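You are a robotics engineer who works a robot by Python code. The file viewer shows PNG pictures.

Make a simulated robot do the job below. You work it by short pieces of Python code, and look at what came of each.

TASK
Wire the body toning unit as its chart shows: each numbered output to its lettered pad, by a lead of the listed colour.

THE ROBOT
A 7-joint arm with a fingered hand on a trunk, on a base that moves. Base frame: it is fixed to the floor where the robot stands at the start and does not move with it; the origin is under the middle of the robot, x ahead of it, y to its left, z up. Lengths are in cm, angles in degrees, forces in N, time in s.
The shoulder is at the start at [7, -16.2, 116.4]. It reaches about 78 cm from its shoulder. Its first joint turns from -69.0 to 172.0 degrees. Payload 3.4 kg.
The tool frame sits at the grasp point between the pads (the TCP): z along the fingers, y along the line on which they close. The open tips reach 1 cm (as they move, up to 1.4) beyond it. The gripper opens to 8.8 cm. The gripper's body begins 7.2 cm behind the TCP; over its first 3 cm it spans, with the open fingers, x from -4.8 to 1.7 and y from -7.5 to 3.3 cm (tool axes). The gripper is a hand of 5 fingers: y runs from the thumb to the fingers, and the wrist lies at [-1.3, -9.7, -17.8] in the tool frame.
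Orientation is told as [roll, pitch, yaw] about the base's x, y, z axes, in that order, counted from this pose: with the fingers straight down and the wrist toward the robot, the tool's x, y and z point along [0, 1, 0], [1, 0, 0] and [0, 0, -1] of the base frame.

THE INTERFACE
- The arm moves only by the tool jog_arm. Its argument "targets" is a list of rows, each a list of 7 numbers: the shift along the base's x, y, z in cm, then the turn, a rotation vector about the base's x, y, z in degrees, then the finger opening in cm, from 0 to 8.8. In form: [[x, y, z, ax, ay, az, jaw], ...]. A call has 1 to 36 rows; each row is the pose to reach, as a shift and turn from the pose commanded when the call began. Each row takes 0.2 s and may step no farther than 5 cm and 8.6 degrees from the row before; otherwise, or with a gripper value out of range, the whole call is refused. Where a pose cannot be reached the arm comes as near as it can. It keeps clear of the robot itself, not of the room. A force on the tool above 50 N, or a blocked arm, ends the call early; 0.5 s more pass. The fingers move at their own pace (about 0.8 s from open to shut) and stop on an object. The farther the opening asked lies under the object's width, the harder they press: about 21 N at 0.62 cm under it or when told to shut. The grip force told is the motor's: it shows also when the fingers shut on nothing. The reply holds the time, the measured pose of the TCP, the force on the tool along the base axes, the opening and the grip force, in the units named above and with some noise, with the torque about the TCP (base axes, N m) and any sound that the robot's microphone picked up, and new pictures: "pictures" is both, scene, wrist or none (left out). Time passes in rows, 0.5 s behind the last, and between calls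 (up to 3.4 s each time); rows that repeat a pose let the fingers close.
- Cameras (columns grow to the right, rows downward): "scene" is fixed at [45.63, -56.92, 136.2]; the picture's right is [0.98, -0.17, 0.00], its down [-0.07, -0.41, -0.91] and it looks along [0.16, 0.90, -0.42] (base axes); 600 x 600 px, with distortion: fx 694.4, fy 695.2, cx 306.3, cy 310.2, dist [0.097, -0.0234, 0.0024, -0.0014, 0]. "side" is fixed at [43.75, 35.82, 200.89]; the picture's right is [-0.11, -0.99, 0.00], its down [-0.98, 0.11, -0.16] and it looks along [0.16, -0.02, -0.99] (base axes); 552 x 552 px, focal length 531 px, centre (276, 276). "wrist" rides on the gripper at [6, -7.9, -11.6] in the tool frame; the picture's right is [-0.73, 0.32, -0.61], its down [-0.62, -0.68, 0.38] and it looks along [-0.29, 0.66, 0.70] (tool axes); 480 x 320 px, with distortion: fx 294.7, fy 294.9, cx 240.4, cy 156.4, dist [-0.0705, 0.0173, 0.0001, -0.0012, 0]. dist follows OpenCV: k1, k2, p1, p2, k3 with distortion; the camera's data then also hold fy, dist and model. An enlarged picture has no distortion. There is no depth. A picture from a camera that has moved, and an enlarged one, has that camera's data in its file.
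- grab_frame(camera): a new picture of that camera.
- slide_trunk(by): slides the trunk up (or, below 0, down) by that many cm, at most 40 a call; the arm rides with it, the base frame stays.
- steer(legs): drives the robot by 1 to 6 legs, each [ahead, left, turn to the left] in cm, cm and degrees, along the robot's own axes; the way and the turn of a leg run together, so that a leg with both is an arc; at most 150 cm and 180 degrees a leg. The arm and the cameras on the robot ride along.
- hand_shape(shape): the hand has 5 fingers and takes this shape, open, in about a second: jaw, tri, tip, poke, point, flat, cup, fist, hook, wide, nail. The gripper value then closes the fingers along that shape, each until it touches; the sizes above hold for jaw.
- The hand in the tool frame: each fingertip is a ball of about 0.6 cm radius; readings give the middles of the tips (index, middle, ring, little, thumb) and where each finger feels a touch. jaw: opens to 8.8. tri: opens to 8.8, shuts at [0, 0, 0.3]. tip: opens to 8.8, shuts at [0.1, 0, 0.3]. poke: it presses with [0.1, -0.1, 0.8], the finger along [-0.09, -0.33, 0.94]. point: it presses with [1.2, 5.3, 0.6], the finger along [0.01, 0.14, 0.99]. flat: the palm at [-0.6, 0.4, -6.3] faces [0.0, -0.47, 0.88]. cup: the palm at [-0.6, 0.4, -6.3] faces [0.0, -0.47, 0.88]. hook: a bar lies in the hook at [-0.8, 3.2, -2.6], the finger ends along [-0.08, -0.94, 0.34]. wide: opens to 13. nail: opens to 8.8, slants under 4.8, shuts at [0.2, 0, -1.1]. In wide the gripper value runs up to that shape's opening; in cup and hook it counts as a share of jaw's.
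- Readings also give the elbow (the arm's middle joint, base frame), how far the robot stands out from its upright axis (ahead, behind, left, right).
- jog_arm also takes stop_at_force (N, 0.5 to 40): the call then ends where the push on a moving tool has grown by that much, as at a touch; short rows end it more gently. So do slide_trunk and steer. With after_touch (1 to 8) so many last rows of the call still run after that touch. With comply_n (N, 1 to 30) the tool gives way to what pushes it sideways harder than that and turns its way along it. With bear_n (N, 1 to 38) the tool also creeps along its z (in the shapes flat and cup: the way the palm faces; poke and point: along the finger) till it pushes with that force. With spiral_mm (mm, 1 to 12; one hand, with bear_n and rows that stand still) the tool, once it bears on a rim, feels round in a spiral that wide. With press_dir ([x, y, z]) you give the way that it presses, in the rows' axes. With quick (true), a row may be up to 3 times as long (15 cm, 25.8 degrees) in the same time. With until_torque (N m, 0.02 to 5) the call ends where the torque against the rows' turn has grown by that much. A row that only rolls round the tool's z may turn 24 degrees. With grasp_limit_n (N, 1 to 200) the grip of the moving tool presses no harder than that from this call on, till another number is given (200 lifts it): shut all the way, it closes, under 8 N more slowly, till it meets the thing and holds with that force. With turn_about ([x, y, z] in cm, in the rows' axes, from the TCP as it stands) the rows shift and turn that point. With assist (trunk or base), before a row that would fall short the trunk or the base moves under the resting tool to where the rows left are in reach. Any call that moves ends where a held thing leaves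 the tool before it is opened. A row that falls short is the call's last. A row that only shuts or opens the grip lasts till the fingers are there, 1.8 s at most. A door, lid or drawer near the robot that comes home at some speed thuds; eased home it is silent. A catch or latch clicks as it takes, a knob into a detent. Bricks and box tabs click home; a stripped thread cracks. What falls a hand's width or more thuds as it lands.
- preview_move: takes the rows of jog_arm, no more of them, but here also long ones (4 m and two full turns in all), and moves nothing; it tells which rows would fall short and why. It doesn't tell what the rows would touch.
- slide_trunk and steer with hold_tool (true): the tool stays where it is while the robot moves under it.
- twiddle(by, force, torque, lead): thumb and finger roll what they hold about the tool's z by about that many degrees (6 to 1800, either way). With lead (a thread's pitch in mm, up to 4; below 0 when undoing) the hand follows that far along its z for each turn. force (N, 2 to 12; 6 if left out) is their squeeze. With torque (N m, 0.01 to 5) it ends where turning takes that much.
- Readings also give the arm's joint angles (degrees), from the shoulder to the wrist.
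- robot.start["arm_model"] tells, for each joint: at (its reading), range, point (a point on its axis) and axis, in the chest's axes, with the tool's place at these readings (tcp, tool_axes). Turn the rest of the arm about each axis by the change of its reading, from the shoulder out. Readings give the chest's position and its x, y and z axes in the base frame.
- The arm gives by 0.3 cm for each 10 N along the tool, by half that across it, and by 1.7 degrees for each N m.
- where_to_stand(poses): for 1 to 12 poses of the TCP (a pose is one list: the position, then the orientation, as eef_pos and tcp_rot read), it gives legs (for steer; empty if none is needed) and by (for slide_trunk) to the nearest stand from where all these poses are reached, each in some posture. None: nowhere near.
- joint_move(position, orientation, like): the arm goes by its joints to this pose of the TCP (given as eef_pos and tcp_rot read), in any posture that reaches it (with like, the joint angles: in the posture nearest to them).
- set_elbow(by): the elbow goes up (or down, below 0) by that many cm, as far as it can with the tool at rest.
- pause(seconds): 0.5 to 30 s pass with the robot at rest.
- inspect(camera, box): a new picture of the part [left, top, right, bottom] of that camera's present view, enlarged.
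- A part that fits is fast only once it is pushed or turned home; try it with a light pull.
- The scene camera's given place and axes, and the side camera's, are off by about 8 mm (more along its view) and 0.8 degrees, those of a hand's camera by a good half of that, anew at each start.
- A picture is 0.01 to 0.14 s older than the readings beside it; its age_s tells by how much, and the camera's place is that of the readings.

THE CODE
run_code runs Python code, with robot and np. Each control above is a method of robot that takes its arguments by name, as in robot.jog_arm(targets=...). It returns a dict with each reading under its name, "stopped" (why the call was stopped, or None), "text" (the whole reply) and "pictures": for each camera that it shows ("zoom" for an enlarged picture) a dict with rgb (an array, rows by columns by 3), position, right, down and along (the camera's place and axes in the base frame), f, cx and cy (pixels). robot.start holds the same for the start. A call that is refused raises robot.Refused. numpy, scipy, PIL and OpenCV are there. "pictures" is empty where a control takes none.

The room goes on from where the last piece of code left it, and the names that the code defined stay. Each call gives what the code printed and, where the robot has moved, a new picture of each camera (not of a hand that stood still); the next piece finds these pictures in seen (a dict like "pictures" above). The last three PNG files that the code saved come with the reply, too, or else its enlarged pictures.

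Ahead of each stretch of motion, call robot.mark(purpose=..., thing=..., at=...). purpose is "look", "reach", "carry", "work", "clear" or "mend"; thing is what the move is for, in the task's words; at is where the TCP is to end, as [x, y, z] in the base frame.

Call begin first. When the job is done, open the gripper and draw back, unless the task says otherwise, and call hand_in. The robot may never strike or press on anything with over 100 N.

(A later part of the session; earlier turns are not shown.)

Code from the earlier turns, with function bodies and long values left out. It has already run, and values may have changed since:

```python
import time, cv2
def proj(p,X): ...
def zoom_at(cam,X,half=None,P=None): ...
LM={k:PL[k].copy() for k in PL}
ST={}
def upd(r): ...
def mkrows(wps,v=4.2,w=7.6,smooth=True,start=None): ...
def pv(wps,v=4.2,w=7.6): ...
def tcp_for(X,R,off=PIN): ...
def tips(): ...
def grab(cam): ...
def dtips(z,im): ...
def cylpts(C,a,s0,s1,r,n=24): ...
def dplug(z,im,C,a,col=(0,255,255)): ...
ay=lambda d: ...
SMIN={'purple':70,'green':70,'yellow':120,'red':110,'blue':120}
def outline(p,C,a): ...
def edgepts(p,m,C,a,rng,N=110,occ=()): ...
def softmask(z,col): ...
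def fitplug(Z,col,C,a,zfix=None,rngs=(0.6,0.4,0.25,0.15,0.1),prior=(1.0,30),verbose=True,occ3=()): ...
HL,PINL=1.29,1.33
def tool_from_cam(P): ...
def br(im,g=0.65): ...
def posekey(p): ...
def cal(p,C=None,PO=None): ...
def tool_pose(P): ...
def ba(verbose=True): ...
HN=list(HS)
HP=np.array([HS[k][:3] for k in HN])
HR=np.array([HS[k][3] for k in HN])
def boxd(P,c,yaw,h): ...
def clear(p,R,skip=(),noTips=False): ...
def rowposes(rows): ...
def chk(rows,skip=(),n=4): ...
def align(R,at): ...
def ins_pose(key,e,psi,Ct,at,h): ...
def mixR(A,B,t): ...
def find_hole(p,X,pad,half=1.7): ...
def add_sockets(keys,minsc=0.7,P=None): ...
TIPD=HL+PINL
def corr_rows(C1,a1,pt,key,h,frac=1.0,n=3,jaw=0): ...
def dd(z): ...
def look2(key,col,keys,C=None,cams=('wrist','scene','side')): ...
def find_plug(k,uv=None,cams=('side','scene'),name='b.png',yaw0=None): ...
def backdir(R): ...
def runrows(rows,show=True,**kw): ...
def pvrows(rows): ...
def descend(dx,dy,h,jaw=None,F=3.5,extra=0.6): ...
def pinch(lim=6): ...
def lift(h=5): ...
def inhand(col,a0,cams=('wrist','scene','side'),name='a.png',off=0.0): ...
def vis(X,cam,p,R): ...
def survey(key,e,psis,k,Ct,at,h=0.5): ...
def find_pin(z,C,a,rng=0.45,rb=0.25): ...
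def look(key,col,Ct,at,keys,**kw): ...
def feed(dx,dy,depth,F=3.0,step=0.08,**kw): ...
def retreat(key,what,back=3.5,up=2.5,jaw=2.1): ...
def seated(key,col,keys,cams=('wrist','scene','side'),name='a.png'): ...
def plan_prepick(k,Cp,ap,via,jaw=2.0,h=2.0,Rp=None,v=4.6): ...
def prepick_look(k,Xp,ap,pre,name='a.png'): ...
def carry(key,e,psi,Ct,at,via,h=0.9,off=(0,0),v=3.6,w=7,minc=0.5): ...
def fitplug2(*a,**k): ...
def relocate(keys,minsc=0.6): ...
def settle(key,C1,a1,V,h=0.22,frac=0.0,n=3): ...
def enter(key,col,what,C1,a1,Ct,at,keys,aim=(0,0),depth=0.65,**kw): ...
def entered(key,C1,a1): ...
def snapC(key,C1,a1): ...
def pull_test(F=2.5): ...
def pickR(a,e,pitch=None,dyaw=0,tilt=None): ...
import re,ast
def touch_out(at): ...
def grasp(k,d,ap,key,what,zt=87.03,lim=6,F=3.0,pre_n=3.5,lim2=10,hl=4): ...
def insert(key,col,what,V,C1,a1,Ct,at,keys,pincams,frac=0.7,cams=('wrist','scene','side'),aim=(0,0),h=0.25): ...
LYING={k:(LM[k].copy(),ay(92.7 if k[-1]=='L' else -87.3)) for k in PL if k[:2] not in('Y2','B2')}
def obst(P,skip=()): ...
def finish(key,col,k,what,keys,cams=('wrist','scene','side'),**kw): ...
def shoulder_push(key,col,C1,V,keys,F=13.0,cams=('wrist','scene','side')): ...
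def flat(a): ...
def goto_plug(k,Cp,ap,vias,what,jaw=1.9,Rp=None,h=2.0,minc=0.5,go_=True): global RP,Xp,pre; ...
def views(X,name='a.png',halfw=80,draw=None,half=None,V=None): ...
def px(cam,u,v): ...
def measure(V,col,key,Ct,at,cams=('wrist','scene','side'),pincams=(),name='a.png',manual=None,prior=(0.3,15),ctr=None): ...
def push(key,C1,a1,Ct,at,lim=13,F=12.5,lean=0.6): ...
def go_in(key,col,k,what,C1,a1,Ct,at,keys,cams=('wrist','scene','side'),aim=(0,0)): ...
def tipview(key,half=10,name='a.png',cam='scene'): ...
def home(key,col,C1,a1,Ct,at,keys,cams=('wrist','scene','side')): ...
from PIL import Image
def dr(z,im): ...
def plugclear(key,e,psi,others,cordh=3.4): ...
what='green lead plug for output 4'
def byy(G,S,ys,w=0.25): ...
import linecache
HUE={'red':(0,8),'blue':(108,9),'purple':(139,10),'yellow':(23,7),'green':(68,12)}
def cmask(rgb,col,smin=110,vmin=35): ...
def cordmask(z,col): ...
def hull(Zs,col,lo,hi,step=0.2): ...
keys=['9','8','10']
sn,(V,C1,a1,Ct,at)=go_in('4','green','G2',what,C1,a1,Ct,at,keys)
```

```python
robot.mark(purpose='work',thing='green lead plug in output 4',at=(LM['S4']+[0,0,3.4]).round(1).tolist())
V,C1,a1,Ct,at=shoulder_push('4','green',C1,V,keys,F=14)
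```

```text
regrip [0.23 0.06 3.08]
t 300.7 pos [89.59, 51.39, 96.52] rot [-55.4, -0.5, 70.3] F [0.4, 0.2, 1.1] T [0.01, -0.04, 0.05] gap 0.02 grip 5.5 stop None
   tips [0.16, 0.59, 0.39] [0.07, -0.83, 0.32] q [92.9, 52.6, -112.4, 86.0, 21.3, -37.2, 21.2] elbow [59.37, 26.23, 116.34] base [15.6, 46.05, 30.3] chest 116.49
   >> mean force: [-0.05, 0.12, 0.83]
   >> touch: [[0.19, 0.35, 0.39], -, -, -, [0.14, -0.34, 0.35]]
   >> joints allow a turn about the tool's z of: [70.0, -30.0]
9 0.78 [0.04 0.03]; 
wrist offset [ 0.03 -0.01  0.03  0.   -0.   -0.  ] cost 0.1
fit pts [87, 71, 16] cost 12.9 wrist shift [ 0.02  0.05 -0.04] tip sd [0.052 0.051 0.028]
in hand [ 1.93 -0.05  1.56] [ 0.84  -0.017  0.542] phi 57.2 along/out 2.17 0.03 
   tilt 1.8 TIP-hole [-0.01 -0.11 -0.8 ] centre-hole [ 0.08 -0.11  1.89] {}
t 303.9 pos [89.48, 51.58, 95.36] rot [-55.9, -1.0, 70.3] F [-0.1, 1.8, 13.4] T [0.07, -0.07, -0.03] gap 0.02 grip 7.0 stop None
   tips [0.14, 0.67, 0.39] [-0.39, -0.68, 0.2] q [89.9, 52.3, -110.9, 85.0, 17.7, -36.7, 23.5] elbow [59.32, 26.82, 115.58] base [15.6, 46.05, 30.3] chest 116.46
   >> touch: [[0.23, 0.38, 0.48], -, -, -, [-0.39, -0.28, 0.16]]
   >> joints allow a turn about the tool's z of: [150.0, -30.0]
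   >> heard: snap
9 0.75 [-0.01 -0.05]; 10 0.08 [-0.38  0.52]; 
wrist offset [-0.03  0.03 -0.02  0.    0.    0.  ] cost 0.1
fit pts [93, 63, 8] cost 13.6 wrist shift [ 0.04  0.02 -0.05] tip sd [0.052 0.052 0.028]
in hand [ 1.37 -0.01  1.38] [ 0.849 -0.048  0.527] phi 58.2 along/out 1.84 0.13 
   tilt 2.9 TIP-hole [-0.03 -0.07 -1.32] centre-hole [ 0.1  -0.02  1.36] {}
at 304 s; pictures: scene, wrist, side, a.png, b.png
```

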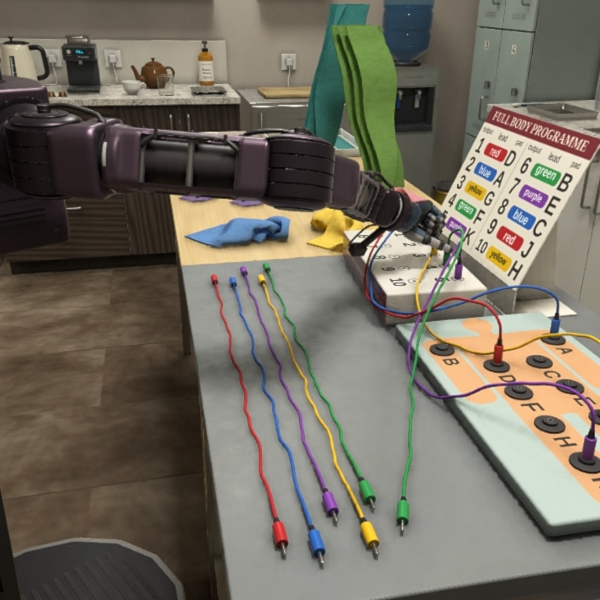

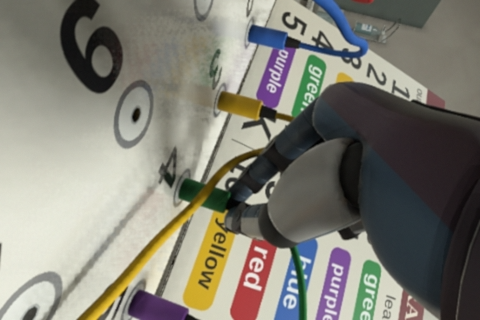

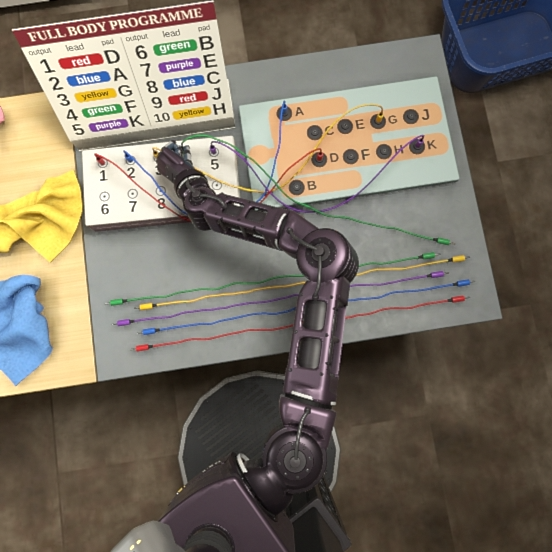

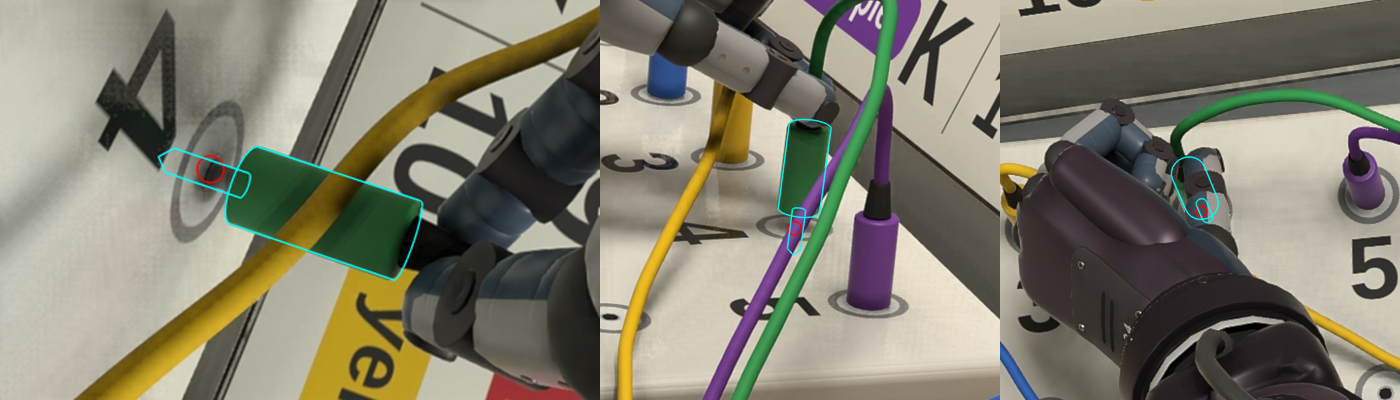

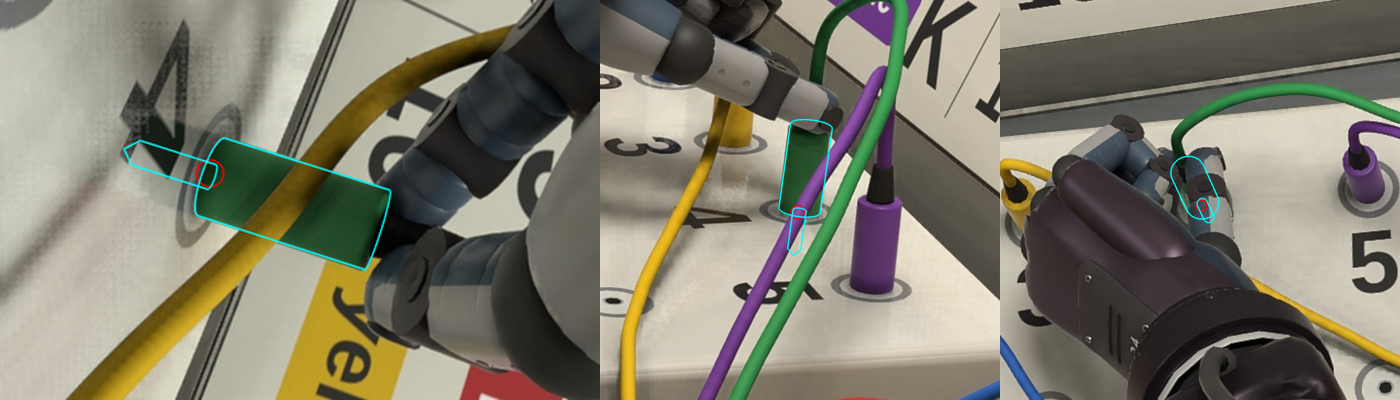

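```python
print(finish('4','green','G2','green lead plug in output 4',keys,back=3.5,up=3.5))
Cp,ap=find_plug('G2R',uv=(444,241),name='b.png',yaw0=-105); ap=flat(ap)
```

```text
pull: F [-1.0, 0.0, -0.6] pos [89.59, 51.38, 96.14]  []
9 0.88 [-0.02  0.01]; 8 0.5 [-0.01 -0.02]; 
wrist offset [-0.01 -0.02 -0.01 -0.    0.   -0.  ] cost 0.0
fit pts [82, 75, 80] cost 14.1 wrist shift [ 0.03 -0.01 -0.02] tip sd [0.026 0.02  0.022]
SEATED? 4 centre-hole [ 0.02 -0.01  1.31] tilt 2.2
True
fit green [65.75 -2.4  86.71] [-0.322 -0.947 -0.007] pts [100, 98] cost/pt 0.85
G2R [65.75 -2.4  86.71] yaw -108.8 was [65.66 -6.66 86.92]
at 309 s; pictures: scene, wrist, side, c.png, b.png
```

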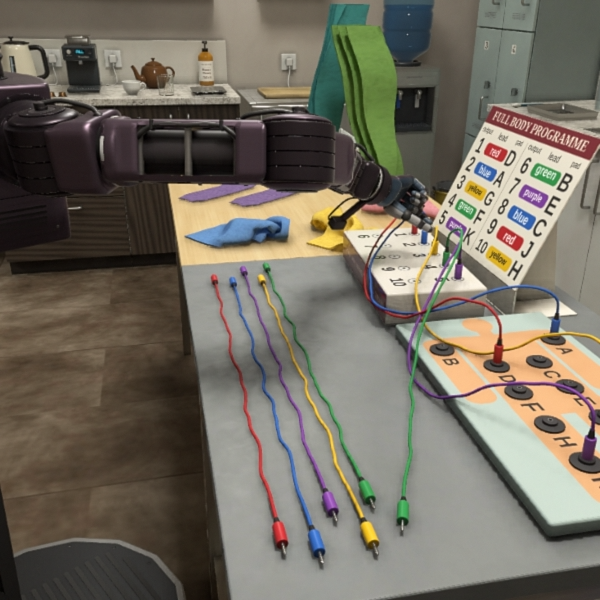

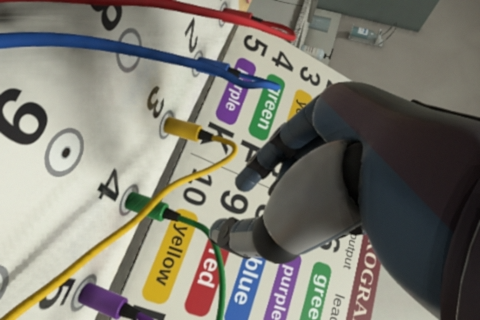

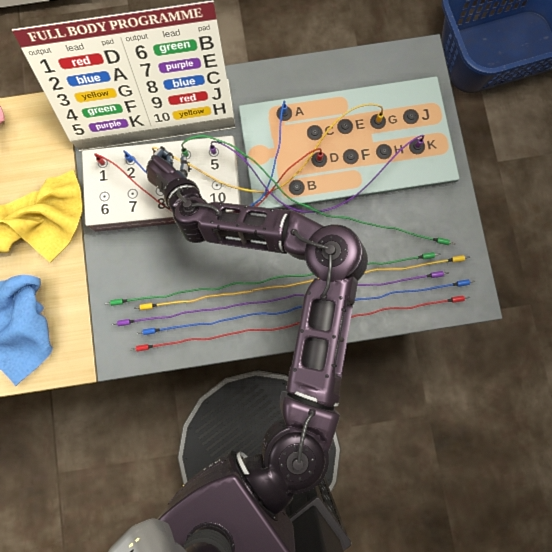

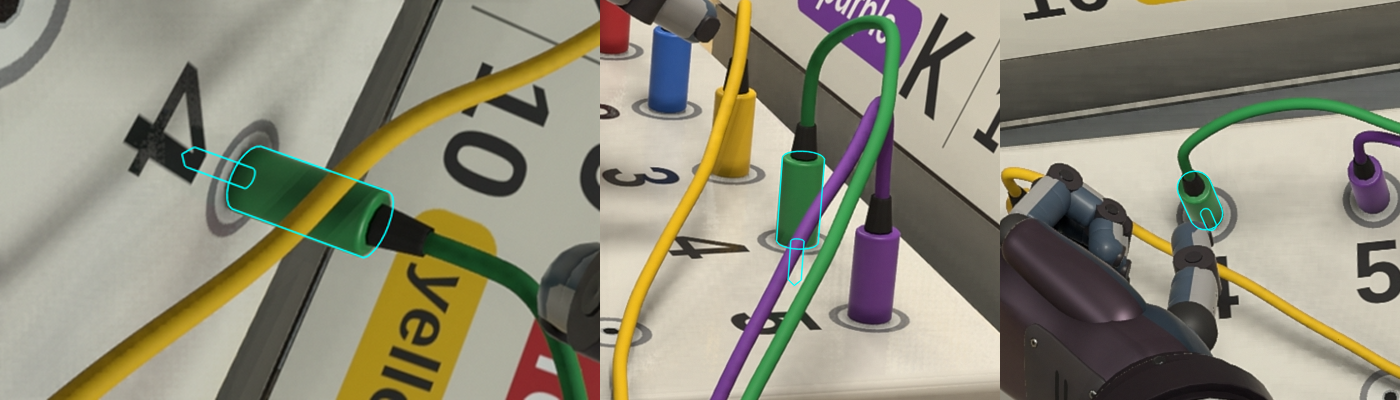

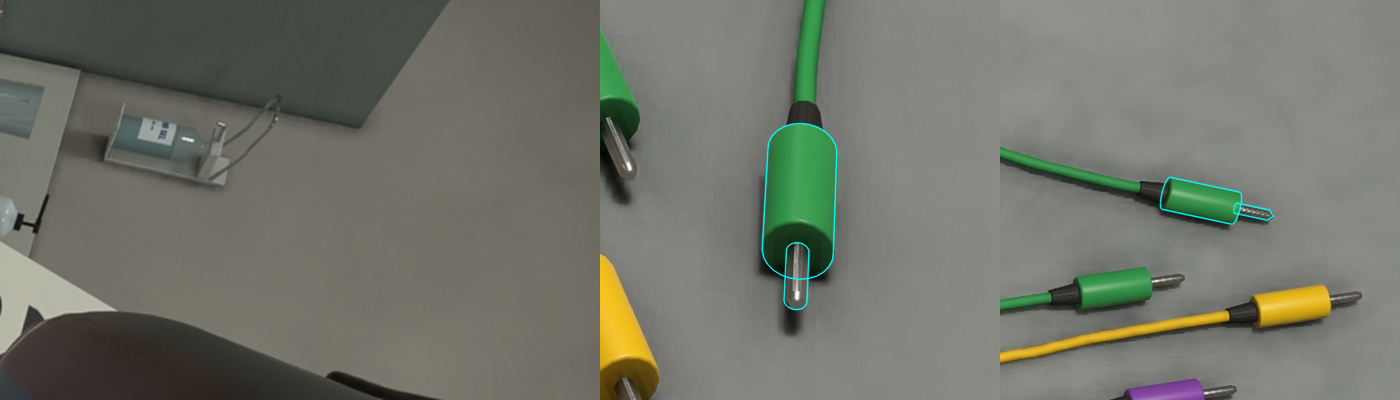

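```python
what='green lead plug for pad F'
vias=[[((81,49,104),0.05),((72,25,101),0.5)],[((82,45,104),0.0),((74,25,101),0.45)],[((80,45,104),0.2),((70,20,101),0.7)]]
Rp=pickR(ap,'R');LYING.pop('G2R',None)
cl=clear(tcp_for(np.r_[Cp[:2],86.75],Rp),Rp,noTips=True)[:4];print(cl)
if cl[0][0]>0.2 or cl[0][1]=='table':
    d=goto_plug('G2R',Cp,ap,vias,what)
```

```text
[(-0.04, 'G1R', 'tIP'), (0.52, 'table', 'iDIP'), (2.9, 'Y1R', 'tIP'), (4.0, 'P1R', 'tIP')]
at 309 s; pictures: none, as the robot has not moved
```

```python
for tilt in (52,48,45):
  for dyaw in (0,-6,-10):
    for pitch in (-1,1):
        Rp=pickR(ap,'R',pitch=pitch,dyaw=dyaw,tilt=tilt)
        print(tilt,dyaw,pitch,clear(tcp_for(np.r_[Cp[:2],86.8],Rp),Rp,noTips=True)[:2], clear(tcp_for(np.r_[Cp[:2],86.8],Rp),Rp)[:2])
print(LYING['G1R'])
print({n:(HP[i].round(1).tolist(),float(HR[i])) for i,n in enumerate(HN)})
```

```text
52 0 -1 [(-0.02, 'G1R', 'tIP'), (0.57, 'table', 'iDIP')] [(-0.12, 'table', 'tTip'), (-0.02, 'G1R', 'tIP')]
52 0 1 [(0.05, 'G1R', 'tIP'), (0.5, 'table', 'iDIP')] [(-0.06, 'table', 'tTip'), (0.05, 'G1R', 'tIP')]
52 -6 -1 [(0.11, 'G1R', 'tIP'), (0.57, 'table', 'iDIP')] [(-0.12, 'table', 'tTip'), (0.11, 'G1R', 'tIP')]
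52 -6 1 [(0.18, 'G1R', 'tIP'), (0.5, 'table', 'iDIP')] [(-0.06, 'table', 'tTip'), (0.18, 'G1R', 'tIP')]
52 -10 -1 [(0.24, 'G1R', 'tIP'), (0.57, 'table', 'iDIP')] [(-0.12, 'table', 'tTip'), (0.24, 'G1R', 'tIP')]
52 -10 1 [(0.3, 'G1R', 'tIP'), (0.5, 'table', 'iDIP')] [(-0.06, 'table', 'tTip'), (0.3, 'G1R', 'tIP')]
48 0 -1 [(0.05, 'G1R', 'tIP'), (0.65, 'table', 'iDIP')] [(-0.11, 'table', 'tTip'), (0.05, 'G1R', 'tIP')]
48 0 1 [(0.12, 'G1R', 'tIP'), (0.58, 'table', 'iDIP')] [(-0.06, 'table', 'tTip'), (0.12, 'G1R', 'tIP')]
48 -6 -1 [(0.16, 'G1R', 'tIP'), (0.65, 'table', 'iDIP')] [(-0.11, 'table', 'tTip'), (0.16, 'G1R', 'tIP')]
48 -6 1 [(0.23, 'G1R', 'tIP'), (0.58, 'table', 'iDIP')] [(-0.06, 'table', 'tTip'), (0.23, 'G1R', 'tIP')]
48 -10 -1 [(0.27, 'G1R', 'tIP'), (0.65, 'table', 'iDIP')] [(-0.11, 'table', 'tTip'), (0.27, 'G1R', 'tIP')]
48 -10 1 [(0.34, 'G1R', 'tIP'), (0.58, 'table', 'iDIP')] [(-0.06, 'table', 'tTip'), (0.34, 'G1R', 'tIP')]
45 0 -1 [(0.1, 'G1R', 'tIP'), (0.71, 'table', 'iDIP')] [(-0.11, 'table', 'tTip'), (0.1, 'G1R', 'tIP')]
45 0 1 [(0.17, 'G1R', 'tIP'), (0.64, 'table', 'iDIP')] [(-0.06, 'table', 'tTip'), (0.17, 'G1R', 'tIP')]
45 -6 -1 [(0.19, 'G1R', 'tIP'), (0.71, 'table', 'iDIP')] [(-0.11, 'table', 'tTip'), (0.19, 'G1R', 'tIP')]
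45 -6 1 [(0.27, 'G1R', 'tIP'), (0.64, 'table', 'iDIP')] [(-0.06, 'table', 'tTip'), (0.27, 'G1R', 'tIP')]
45 -10 -1 [(0.29, 'G1R', 'tIP'), (0.71, 'table', 'iDIP')] [(-0.11, 'table', 'tTip'), (0.29, 'G1R', 'tIP')]
45 -10 1 [(0.36, 'G1R', 'tIP'), (0.64, 'table', 'iDIP')] [(-0.06, 'table', 'tTip'), (0.36, 'G1R', 'tIP')]
(array([62.85636508,  1.27914222, 86.91986862]), array([ 0.04710645, -0.99888987,  0.        ]))
{'iTip': ([0.1, 1.2, 0.3], 0.57), 'iDIP': ([0.3, 2.0, -1.0], 0.7), 'iPIP': ([0.6, 2.8, -2.9], 0.75), 'iMCP': ([1.0, 2.6, -6.3], 0.85), 'mPIP': ([-0.9, 2.8, -2.2], 0.75), 'mDIP': ([-0.8, 0.7, -2.5], 0.65), 'rPIP': ([-2.4, 2.3, -2.7], 0.75), 'rDIP': ([-2.2, 0.3, -3.0], 0.65), 'lPIP': ([-3.8, 1.5, -3.7], 0.7), 'lDIP': ([-3.5, -0.1, -3.7], 0.62), 'lMid': ([-3.8, 1.6, -5.3], 0.65), 'lMCP': ([-3.8, 1.8, -6.9], 0.8), 'tTip': ([0.1, -1.5, 0.3], 0.68), 'tIP': ([0.3, -2.4, -1.4], 0.8), 'tMCP': ([0.4, -3.0, -4.0], 0.95), 'then': ([0.3, -3.0, -6.0], 1.5), 'pa1': ([-3.3, -0.5, -8.6], 1.5), 'pa2': ([0.2, -0.5, -8.6], 1.6), 'pa3': ([-3.2, -3.5, -11.0], 1.6), 'pa4': ([0.0, -4.0, -11.0], 1.8), 'wr1': ([-1.3, -6.5, -13.5], 3.3), 'wr2': ([-1.3, -9.7, -17.8], 4.5), 'cam': ([6.3, -8.6, -12.3], 2.0), 'camb': ([3.5, -7.5, -13.0], 1.0)}
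at 309 s; pictures: none, as the robot has not moved
```

```python
Rp=pickR(ap,'R',pitch=0,dyaw=-8,tilt=50)
d=goto_plug('G2R',Cp,ap,vias,what,Rp=Rp)
```

```text
no: would fall short: row 6, 7, 8, 9, 10, 11, 12, 13, 14, 15, 16, 17 (row 6: joint 3, 6 at its end (1 is at the sh
clearance [(1.61, 'G1R', 'tTip', 17), (2.03, 'table', 'tTip', 17), (2.81, 'Y1R', 'tTip', 17), (4.92, 'P1R', 'tTip', 17)]
via [((82, 45, 104), 0.0), ((74, 25, 101), 0.45)] 18 rows; at pick [(0.28, 'G1R', 'tIP'), (0.69, 'table', 'iDIP'), (3.29, 'Y1R', 'tIP')]
t 315.9 pos [65.94, -2.18, 89.1] rot [-50.1, 0.4, -26.9] F [-0.3, 0.2, 0.0] T [0.02, 0.01, 0.0] gap 1.92 grip 0.0 stop None
   tips [0.0, 1.59, 0.33] [-0.03, -1.67, 0.32] q [-9.0, 105.3, -46.8, 95.4, 39.7, -66.5, 78.3] elbow [47.39, 10.8, 122.55] base [15.6, 46.05, 30.3] chest 116.77
   >> joints allow a turn about the tool's z of: [40.0, -40.0]
cam tool [66.02 -2.29 89.13] reading [65.94 -2.18 89.1 ] to go [-0.14  0.01  0.04]
at 316 s; pictures: scene, wrist, side, a.png
```

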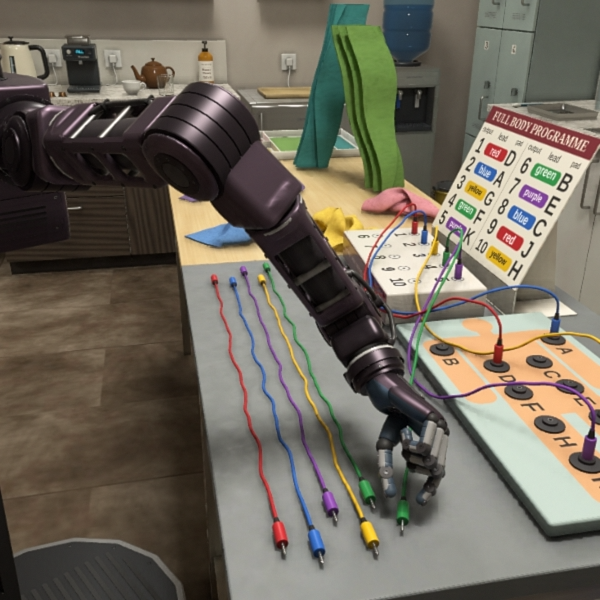

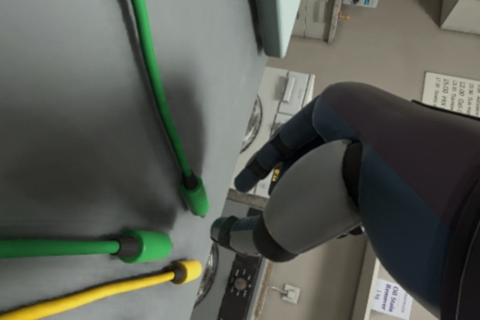

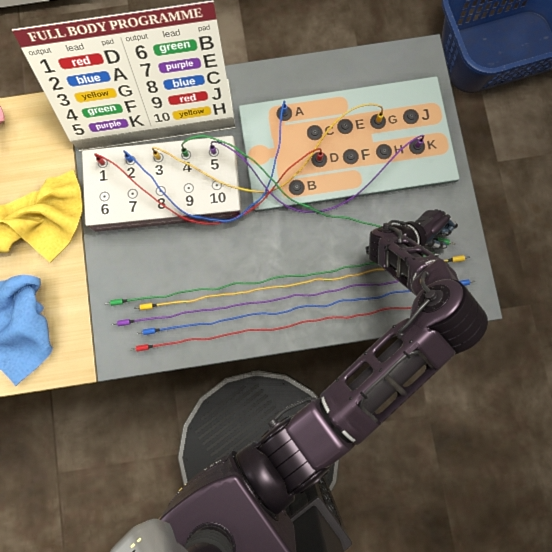

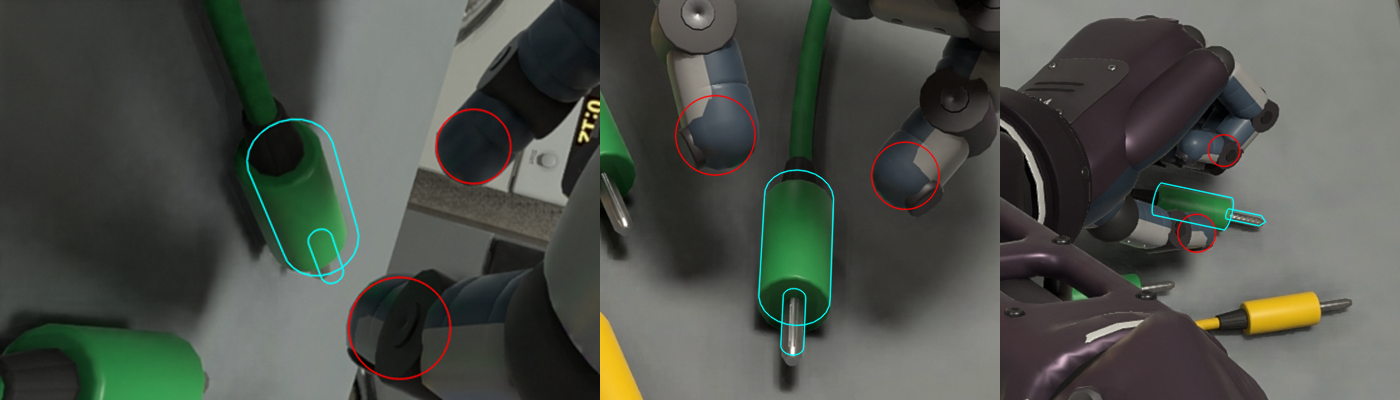

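```python
o=grasp('G2R',d+np.array([0.05,0,0]),ap,'F',what,zt=86.9)
if o is not None:
    Ct,at=o; survey('F','R',[-55,-62,-70,-78],'G2R',Ct,at)
```

```text
t 318.9 pos [65.72, -2.29, 86.91] rot [-50.1, 0.3, -26.9] F [0.2, -0.2, 1.4] T [-0.03, 0.05, 0.02] gap 1.96 grip 0.1 stop stopped in row 12: the force on the tool changed by as much as was asked; the commanded pose now lies on the row's line, as far along as the tool got
   tips [0.0, 1.59, 0.33] [-0.01, -1.66, 0.21] q [-9.6, 101.0, -45.8, 93.0, 36.9, -67.6, 78.3] elbow [47.28, 10.56, 120.23] base [15.6, 46.05, 30.3] chest 116.77
   >> touch: [[0.18, 1.87, 1.11], -, -, -, [0.29, -1.9, 0.99]]
   >> joints allow a turn about the tool's z of: [10.0, -40.0]
   >> stopped in row 12: the force on the tool changed by as much as was asked; the commanded pose now lies on the row's line, as far along as the tool got
t 319.9 pos [65.76, -2.26, 86.93] rot [-50.3, 0.0, -26.9] F [1.7, 0.1, 4.0] T [-0.07, -0.09, -0.01] gap 0.74 grip 5.6 stop None
   tips [0.02, 1.14, 0.39] [-0.02, -1.09, 0.28] q [-9.6, 101.0, -45.8, 92.9, 36.6, -67.6, 78.5] elbow [47.28, 10.56, 120.23] base [15.6, 46.05, 30.3] chest 116.77
   >> mean force: [1.41, -0.61, 5.05]
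   >> touch: [[0.22, 1.06, 0.89], -, -, -, [-0.01, -0.6, 0.15]]
   >> joints allow a turn about the tool's z of: [10.0, -40.0]
span 2.23 touch out 0.43
t 321.6 pos [65.81, -2.34, 90.52] rot [-50.1, 0.2, -27.0] F [0.3, 0.4, -0.4] T [0.0, 0.03, 0.0] gap 0.74 grip 4.4 stop None
   tips [0.21, 1.04, 0.43] [-0.02, -1.09, 0.28] q [-7.7, 108.3, -48.6, 97.1, 41.3, -65.4, 78.4] elbow [47.26, 11.48, 124.47] base [15.6, 46.05, 30.3] chest 116.77
   >> touch: [[0.1, 0.65, 0.41], -, -, -, [0.1, -0.73, 0.21]]
   >> joints allow a turn about the tool's z of: [20.0, -40.0]
touch out -0.05
fit green [65.79 -2.4  90.4 ] [-0.338 -0.939  0.064] pts [55, 87, 49] cost/pt 1.11
in hand [ 0.1  -0.05  0.19] [-0.685  0.123  0.718] phi -43.7 along -0.12 out -0.11 span 2.15
-55 margin 29 scene tip/base -0.25 -0.63 side tip/top -1.26 0.08 [(1.48, 'board', 'lPIP'), (2.78, 'padH', 'rPIP')]
-62 margin 29 scene tip/base -0.5 -0.27 side tip/top -1.04 0.15 [(1.48, 'board', 'lPIP'), (3.12, 'padH', 'mPIP')]
-70 margin 24 scene tip/base -0.06 -0.26 side tip/top -0.34 0.6 [(1.48, 'board', 'lPIP'), (3.36, 'padH', 'mPIP')]
-78 margin 7 scene tip/base 0.41 -0.57 side tip/top -0.12 0.78 [(1.48, 'board', 'lPIP'), (3.51, 'table', 'lPIP')]
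at 322 s; pictures: scene, wrist, side, a.png
```

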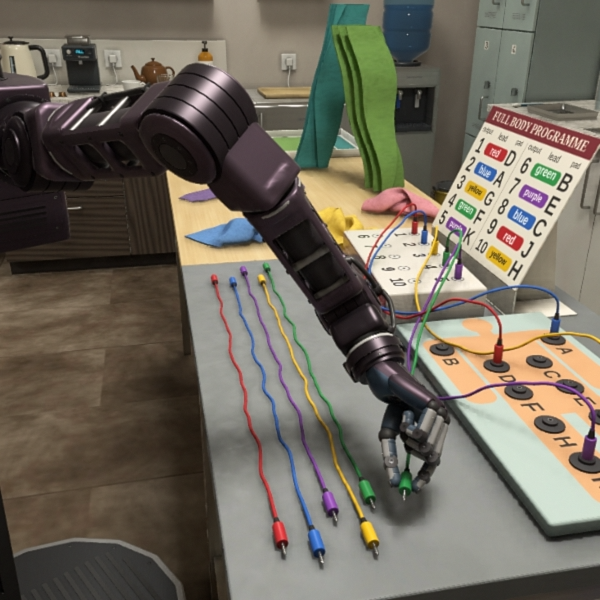

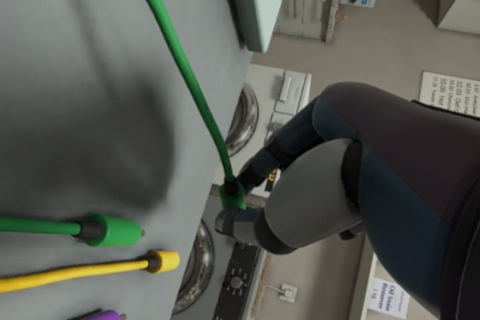

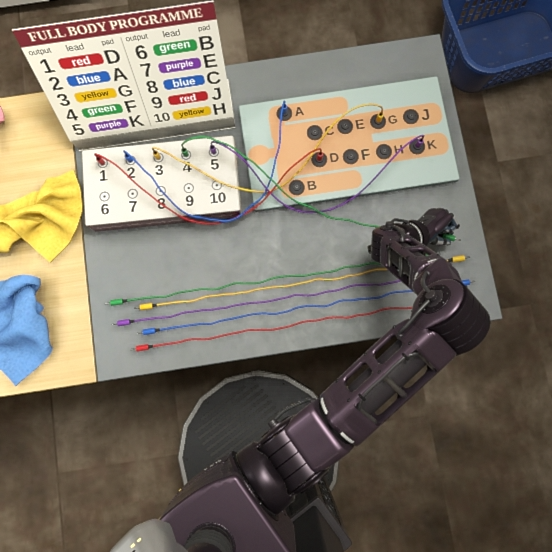

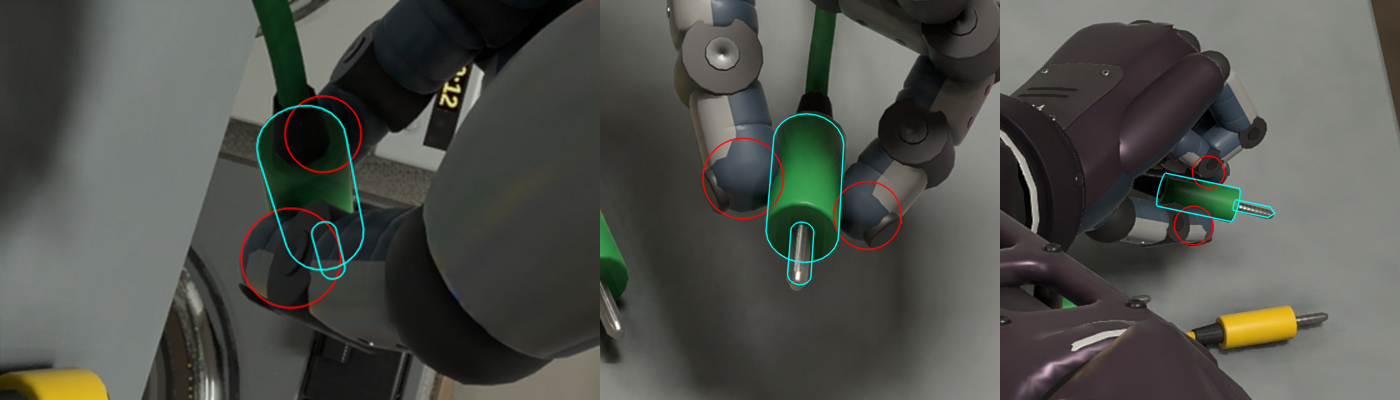

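```python
def carry(key,e,psi,Ct,at,via,h=0.9,off=(0,0),v=3.6,w=7,minc=0.5,bk=0.3,up=4.5,go_=True):
    ph,Rh=ins_pose(key,e,psi,Ct,at,h);ph=ph+[off[0],off[1],0];b=backdir(Rh)
    wp=[(np.array(p,float),mixR(ST['R'],Rh,t),0) for p,t in via]+[(ph+b*bk+[0,0,up],mixR(ST['R'],Rh,0.97),0),(ph,Rh,0,1.8)]
    rows=mkrows(wp,v=v,w=w);c=chk(rows,skip=(key,))
    if c>minc and pvrows(rows) and go_:runrows(rows);return True
    print('NOT MOVED');Image.new('RGB',(8,8)).save('a.png');return False
at2=at.copy();at2[1]=0.03;at2/=np.linalg.norm(at2)
keys=['F','C','E','H']
if carry('F','R',-74,Ct,at2,[((68,1,97),0.2),((78,10,100.5),0.7)],h=0.9):
    V,C1,a1,Ct,at=look('F','green',Ct,at2,keys,pincams=('scene',))
```

```text
clearance [(3.84, 'board', 'tTip', 17), (4.14, 'plugD', 'tIP', 17), (4.69, 'G1R', 'tTip', 0), (5.28, 'padH', 'mPIP', 17)]
18 rows ok
t 325.5 pos [86.62, 15.45, 92.89] rot [43.8, 1.7, -74.0] F [0.4, 0.9, 0.1] T [0.0, -0.02, 0.0] gap 0.46 grip 4.4 stop None
   tips [0.04, 0.99, 0.41] [-0.02, -1.09, 0.28] q [19.3, 85.1, -36.6, 86.6, 28.7, -56.3, 146.7] elbow [48.26, 10.87, 113.53] base [15.6, 46.05, 30.3] chest 116.72
   >> touch: [[0.04, 0.55, 0.4], -, -, -, [0.04, -0.59, 0.33]]
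   >> joints allow a turn about the tool's z of: [100.0, -60.0]
F 0.25 [0.18 0.91]; C 0.82 [-0.06  0.09]; E 0.74 [-0.04  0.07]; H 0.23 [0.35 0.69]; 
wrist offset [-0.03  0.08  0.    0.01  0.    0.01] cost 0.3
fit pts [41, 0, 56] cost 7.9 wrist shift [0.03 0.02 0.01] tip sd [0.293 0.173 0.104]
fit pts [34, 1, 51] cost 7.0 wrist shift [ 0.02  0.05 -0.02] tip sd [0.033 0.06  0.054]
in hand [ 0.11 -0.04  0.19] [-0.69   0.061  0.722] phi -43.7 along/out -0.18 -0.03 
   tilt 1.8 TIP-hole [ 0.11 -0.1   1.25] centre-hole [ 0.09 -0.02  3.93] {'scene': 5.01}
at 326 s; pictures: scene, wrist, side, a.png
```

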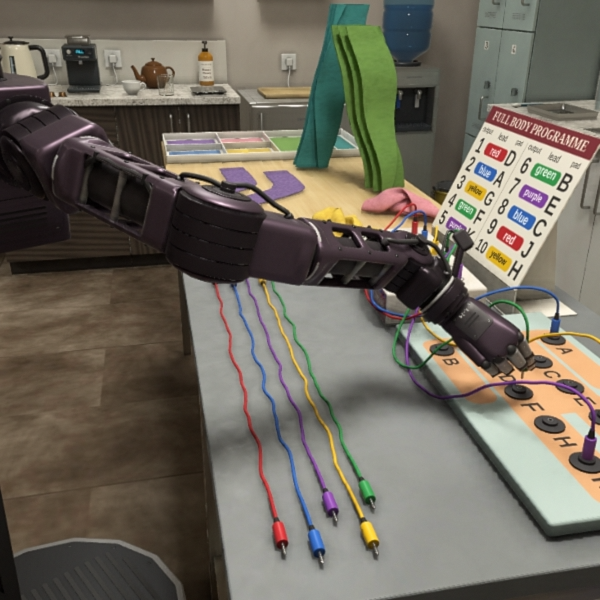

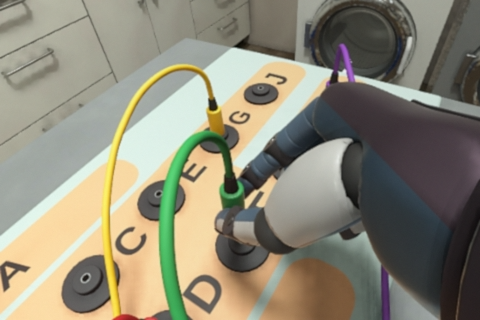

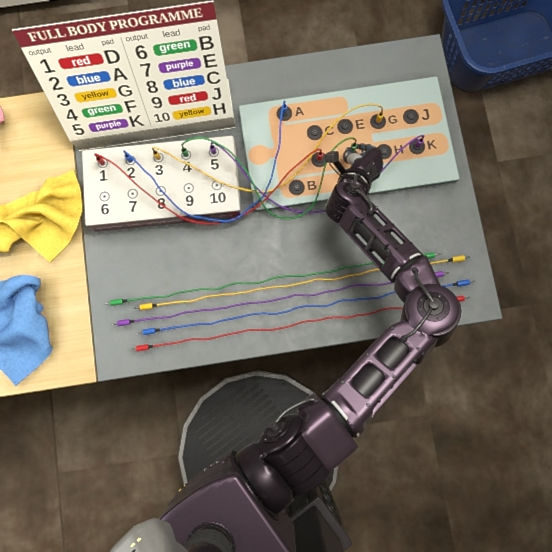

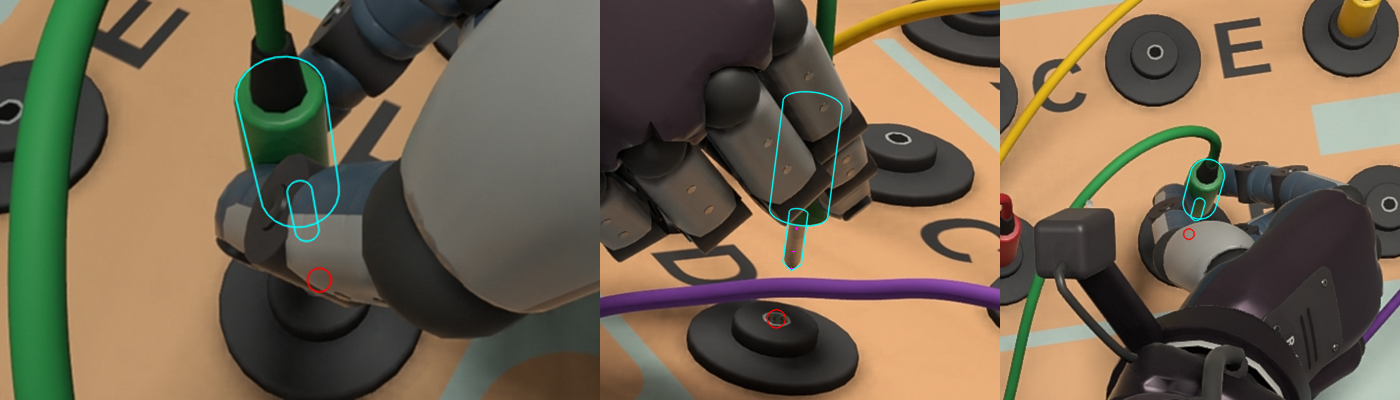

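```python
at3=at.copy();at3[1]=-0.04;at3/=np.linalg.norm(at3)
V,C1,a1,Ct,at=look('F','green',Ct,at3,['C','E'],pincams=('scene',),prior=(0.2,5))
ims=[]
for c,hw in (('wrist',36),('side',14)):
    z=zoom_at(c,C1,half=hw,P=cal(grab(c)));im=np.ascontiguousarray(br(z['rgb'],0.8));im0=im.copy();dplug(z,im,C1,a1)
    ims.append(np.hstack([cv2.resize(im0,(600,int(600*im.shape[0]/im.shape[1]))),cv2.resize(im,(600,int(600*im.shape[0]/im.shape[1])))]))
Image.fromarray(np.vstack(ims)).save('b.png')
```

```text
C 0.82 [-0.06  0.09]; E 0.74 [-0.04  0.07]; 
wrist offset [-0.03  0.08  0.    0.01  0.    0.01] cost 0.3
fit pts [40, 2, 50] cost 7.3 wrist shift [0.02 0.02 0.  ] tip sd [0.201 0.116 0.094]
fit pts [36, 1, 50] cost 8.0 wrist shift [ 0.02  0.04 -0.01] tip sd [0.033 0.059 0.054]
in hand [ 0.11 -0.03  0.2 ] [-0.691  0.055  0.72 ] phi -43.8 along/out -0.17 -0.03 
   tilt 1.5 TIP-hole [ 0.11 -0.08  1.24] centre-hole [ 0.09 -0.01  3.92] {'scene': 5.07}
at 326 s; pictures: a.png, b.png
```

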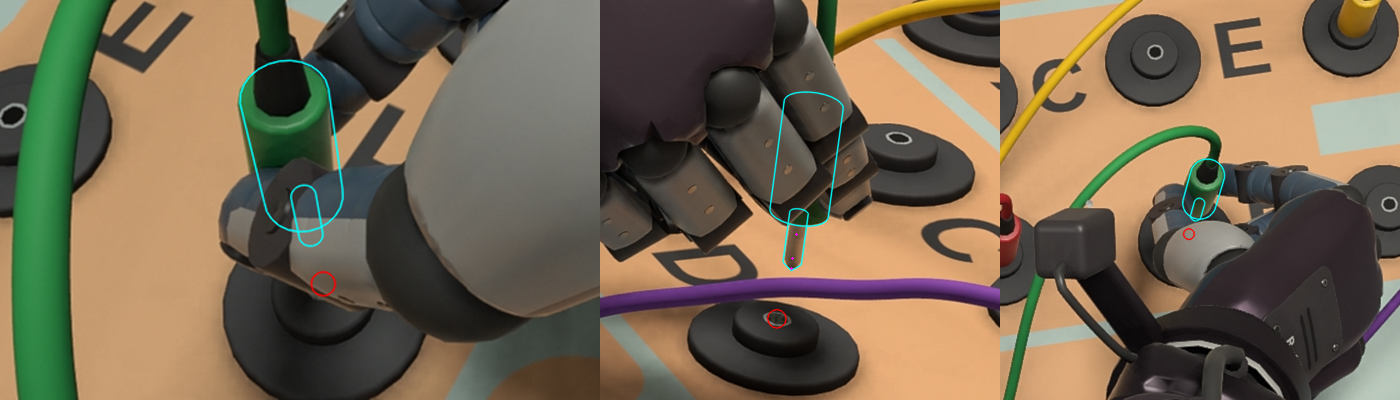

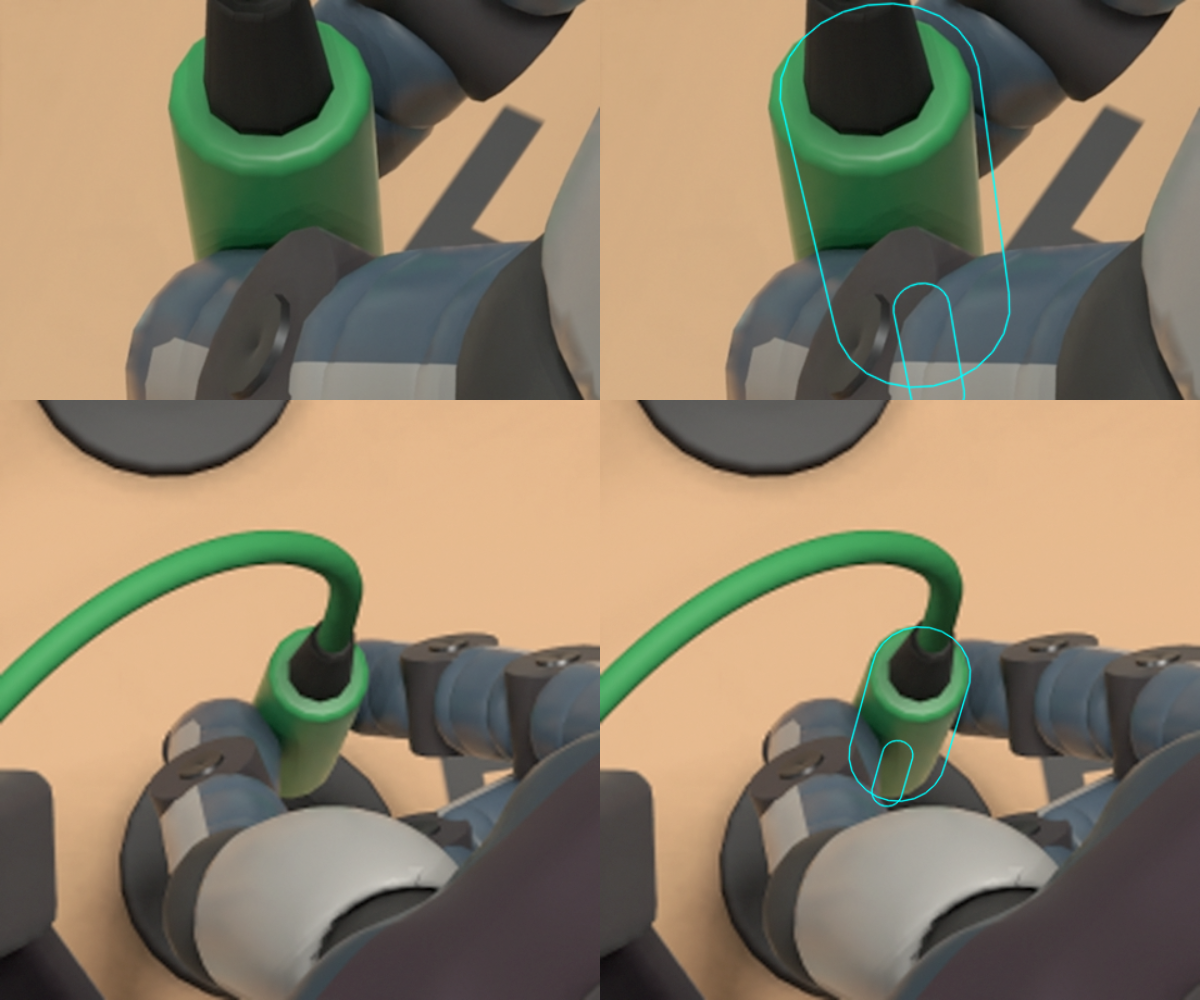

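```python
print(SMIN)
HUE['green']=(60,22)
V,C1,a1,Ct,at=look('F','green',Ct,at3,['C','E'],pincams=('scene',),prior=(0.2,5))
```

```text
{'purple': 70, 'green': 70, 'yellow': 120, 'red': 110, 'blue': 120}
C 0.82 [-0.06  0.09]; E 0.74 [-0.04  0.07]; 
wrist offset [-0.03  0.08  0.    0.01  0.    0.01] cost 0.3
fit pts [51, 14, 69] cost 9.5 wrist shift [0.01 0.01 0.  ] tip sd [0.055 0.063 0.027]
fit pts [50, 13, 65] cost 12.7 wrist shift [0.01 0.01 0.  ] tip sd [0.024 0.043 0.028]
in hand [ 0.15 -0.08  0.33] [-0.637 -0.044  0.77 ] phi -39.6 along/out -0.09 0.1 
   tilt 5.9 TIP-hole [0.34 0.34 1.17] centre-hole [0.21 0.1  3.84] {'scene': 5.01}
at 326 s; pictures: a.png
```

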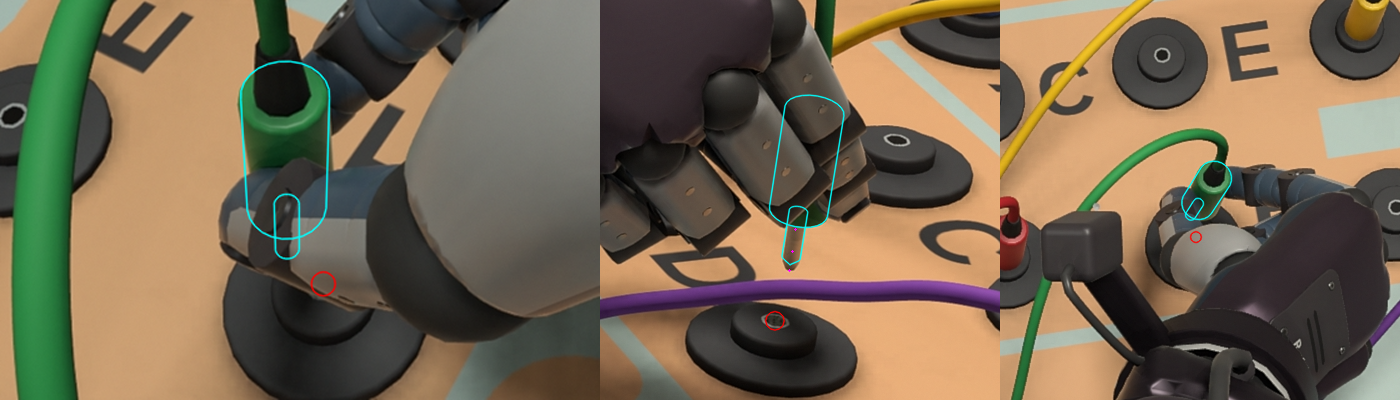

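```python
from scipy.ndimage import map_coordinates as _mc
def rayof(p,uv):
    d=np.array(p['right'])*(uv[0]-p['cx'])/p['f']+np.array(p['down'])*(uv[1]-p['cy'])/p['f']+np.array(p['along']);return d/np.linalg.norm(d)
def wplane(col,C,a,name='b.png',half=42,cam='wrist'):
    z=zoom_at(cam,C-a*0.3,half=half,P=cal(grab(cam)));p=cal(z);m=softmask(z,col);im=np.ascontiguousarray(br(z['rgb'],0.8))
    A,B=proj(p,C-a*HL),proj(p,C+a*HL);e=(B-A)/np.linalg.norm(B-A);n=np.array([-e[1],e[0]]);pts=[];ws=[]
    for s in np.arange(-HL+0.1,HL,0.06):
        X=C+a*s;u=proj(p,X);sc=p['f']/((X-p['position'])@p['along']);t=np.arange(-0.95,0.95,0.01);q=u+t[:,None]*sc*n
        v=_mc(m,[q[:,1],q[:,0]],order=1)>0.5
        if v.sum()<20 or v[0] or v[-1]:continue
        i=np.flatnonzero(v);l,r=t[i[0]],t[i[-1]];pts.append((u+l*sc*n,u+r*sc*n));ws.append(r-l)
    ws=np.array(ws);w0=np.percentile(ws,70);ok=np.abs(ws-w0)<0.035;P_=np.array(pts)[ok];M=P_.mean(1)
    k=np.polyfit((M-A)@e,(M-A)@n,1);U=[A+e*s+n*np.polyval(k,s) for s in (0,(B-A)@e)]
    N=np.cross(rayof(p,U[0]),rayof(p,U[1]));N/=np.linalg.norm(N)
    for q in P_.reshape(-1,2):cv2.circle(im,tuple(int(round(x)) for x in q),1,(255,0,255),-1)
    cv2.line(im,tuple(int(x) for x in U[0]),tuple(int(x) for x in U[0]+(U[1]-U[0])*1.6),(0,255,255),1)
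    if name:Image.fromarray(cv2.resize(im,None,fx=1.5,fy=1.5)).save(name)
    print('wplane rows',ok.sum(),'width',w0.round(2),'rms px',np.std((M-A)@n-np.polyval(k,(M-A)@e)).round(2));return np.array(p['position']),N
def cross_pin(col,key,C1,a1,V,pin=None):
    O,N=wplane(col,C1,a1);z=V['scene'];p=cal(z);pin=pin or find_pin(z,C1,a1);out={}
    for k in ('base','mid','tip'):
        d=rayof(p,pin[k]);out[k]=p['position']+d*((O-p['position'])@N)/(d@N)
    a=out['mid']-out['base'];a2=out['tip']-out['base'];a2/=np.linalg.norm(a2)
    print('tip-hole',(out['tip']-LM['S'+key]).round(2),'axis',a2.round(3),'was',(C1+a1*TIPD-LM['S'+key]).round(2),a1.round(3));return out['tip'],a2,N
tip,a2,N=cross_pin('green','F',C1,a1,V)
```

```text
wplane rows 14 width 1.19 rms px 0.27
tip-hole [0.22 0.11 1.18] axis [ 0.023  0.006 -1.   ] was [0.34 0.34 1.17] [ 0.05   0.09  -0.995]
at 326 s; pictures: b.png
```

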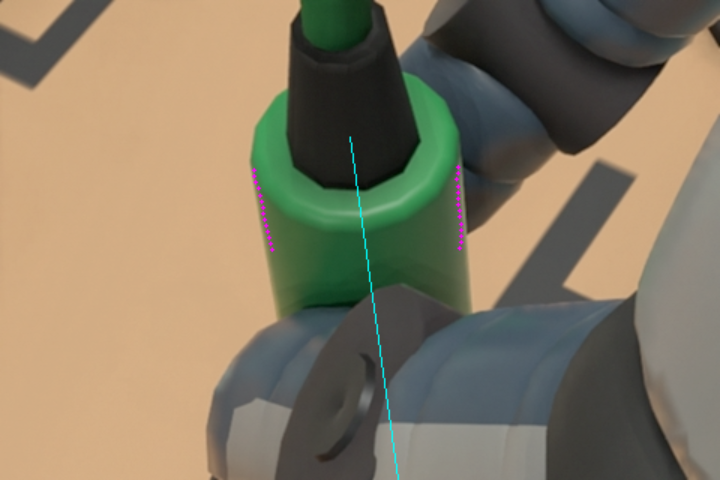

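```python
a1=np.array([0.03,0.03,-1]);a1/=np.linalg.norm(a1);C1=LM['SF']+np.array([0.23,0.14,1.18])-a1*TIPD
pt,Rt=tool_pose(V['wrist']);Ct,at=Rt.T@(C1-pt),Rt.T@a1
settle('F',C1,a1,V,h=0.22)
V,C1,a1,Ct,at=look('F','green',Ct,at,['C','E'],pincams=('scene',),prior=(0.08,1.5))
tip,a2,N=cross_pin('green','F',C1,a1,V)
```

```text
t 326.5 pos [86.4, 15.33, 91.93] rot [43.8, 1.7, -73.9] F [-0.3, -0.3, -0.3] T [0.0, 0.01, 0.02] gap 0.46 grip 4.4 stop None
   tips [0.04, 0.99, 0.41] [-0.02, -1.09, 0.28] q [18.3, 84.7, -37.1, 86.1, 27.5, -55.2, 148.2] elbow [48.45, 11.2, 113.2] base [15.6, 46.05, 30.3] chest 116.72
   >> touch: [[0.05, 0.58, 0.36], -, -, -, [-0.01, -0.58, 0.28]]
   >> joints allow a turn about the tool's z of: [100.0, -50.0]
C 0.83 [ 0.02 -0.03]; E 0.83 [ 0.02 -0.05]; 
wrist offset [-0.01 -0.03  0.04 -0.01 -0.    0.  ] cost 0.2
fit pts [53, 14, 68] cost 10.7 wrist shift [ 0.02  0.03 -0.01] tip sd [0.058 0.063 0.026]
weak pin scene 2.057191699295044
in hand [ 0.15 -0.09  0.26] [-0.663 -0.013  0.749] phi -41.5 along/out -0.16 0.05 
   tilt 3.4 TIP-hole [0.06 0.06 0.21] centre-hole [-0.01 -0.08  2.9 ] {}
wplane rows 16 width 1.17 rms px 0.36
tip-hole [ 0.1  -0.03  0.15] axis [ 0.048 -0.003 -0.999] was [0.06 0.06 0.21] [ 0.027  0.052 -0.998]
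at 327 s; pictures: scene, wrist, side, a.png, b.png
```

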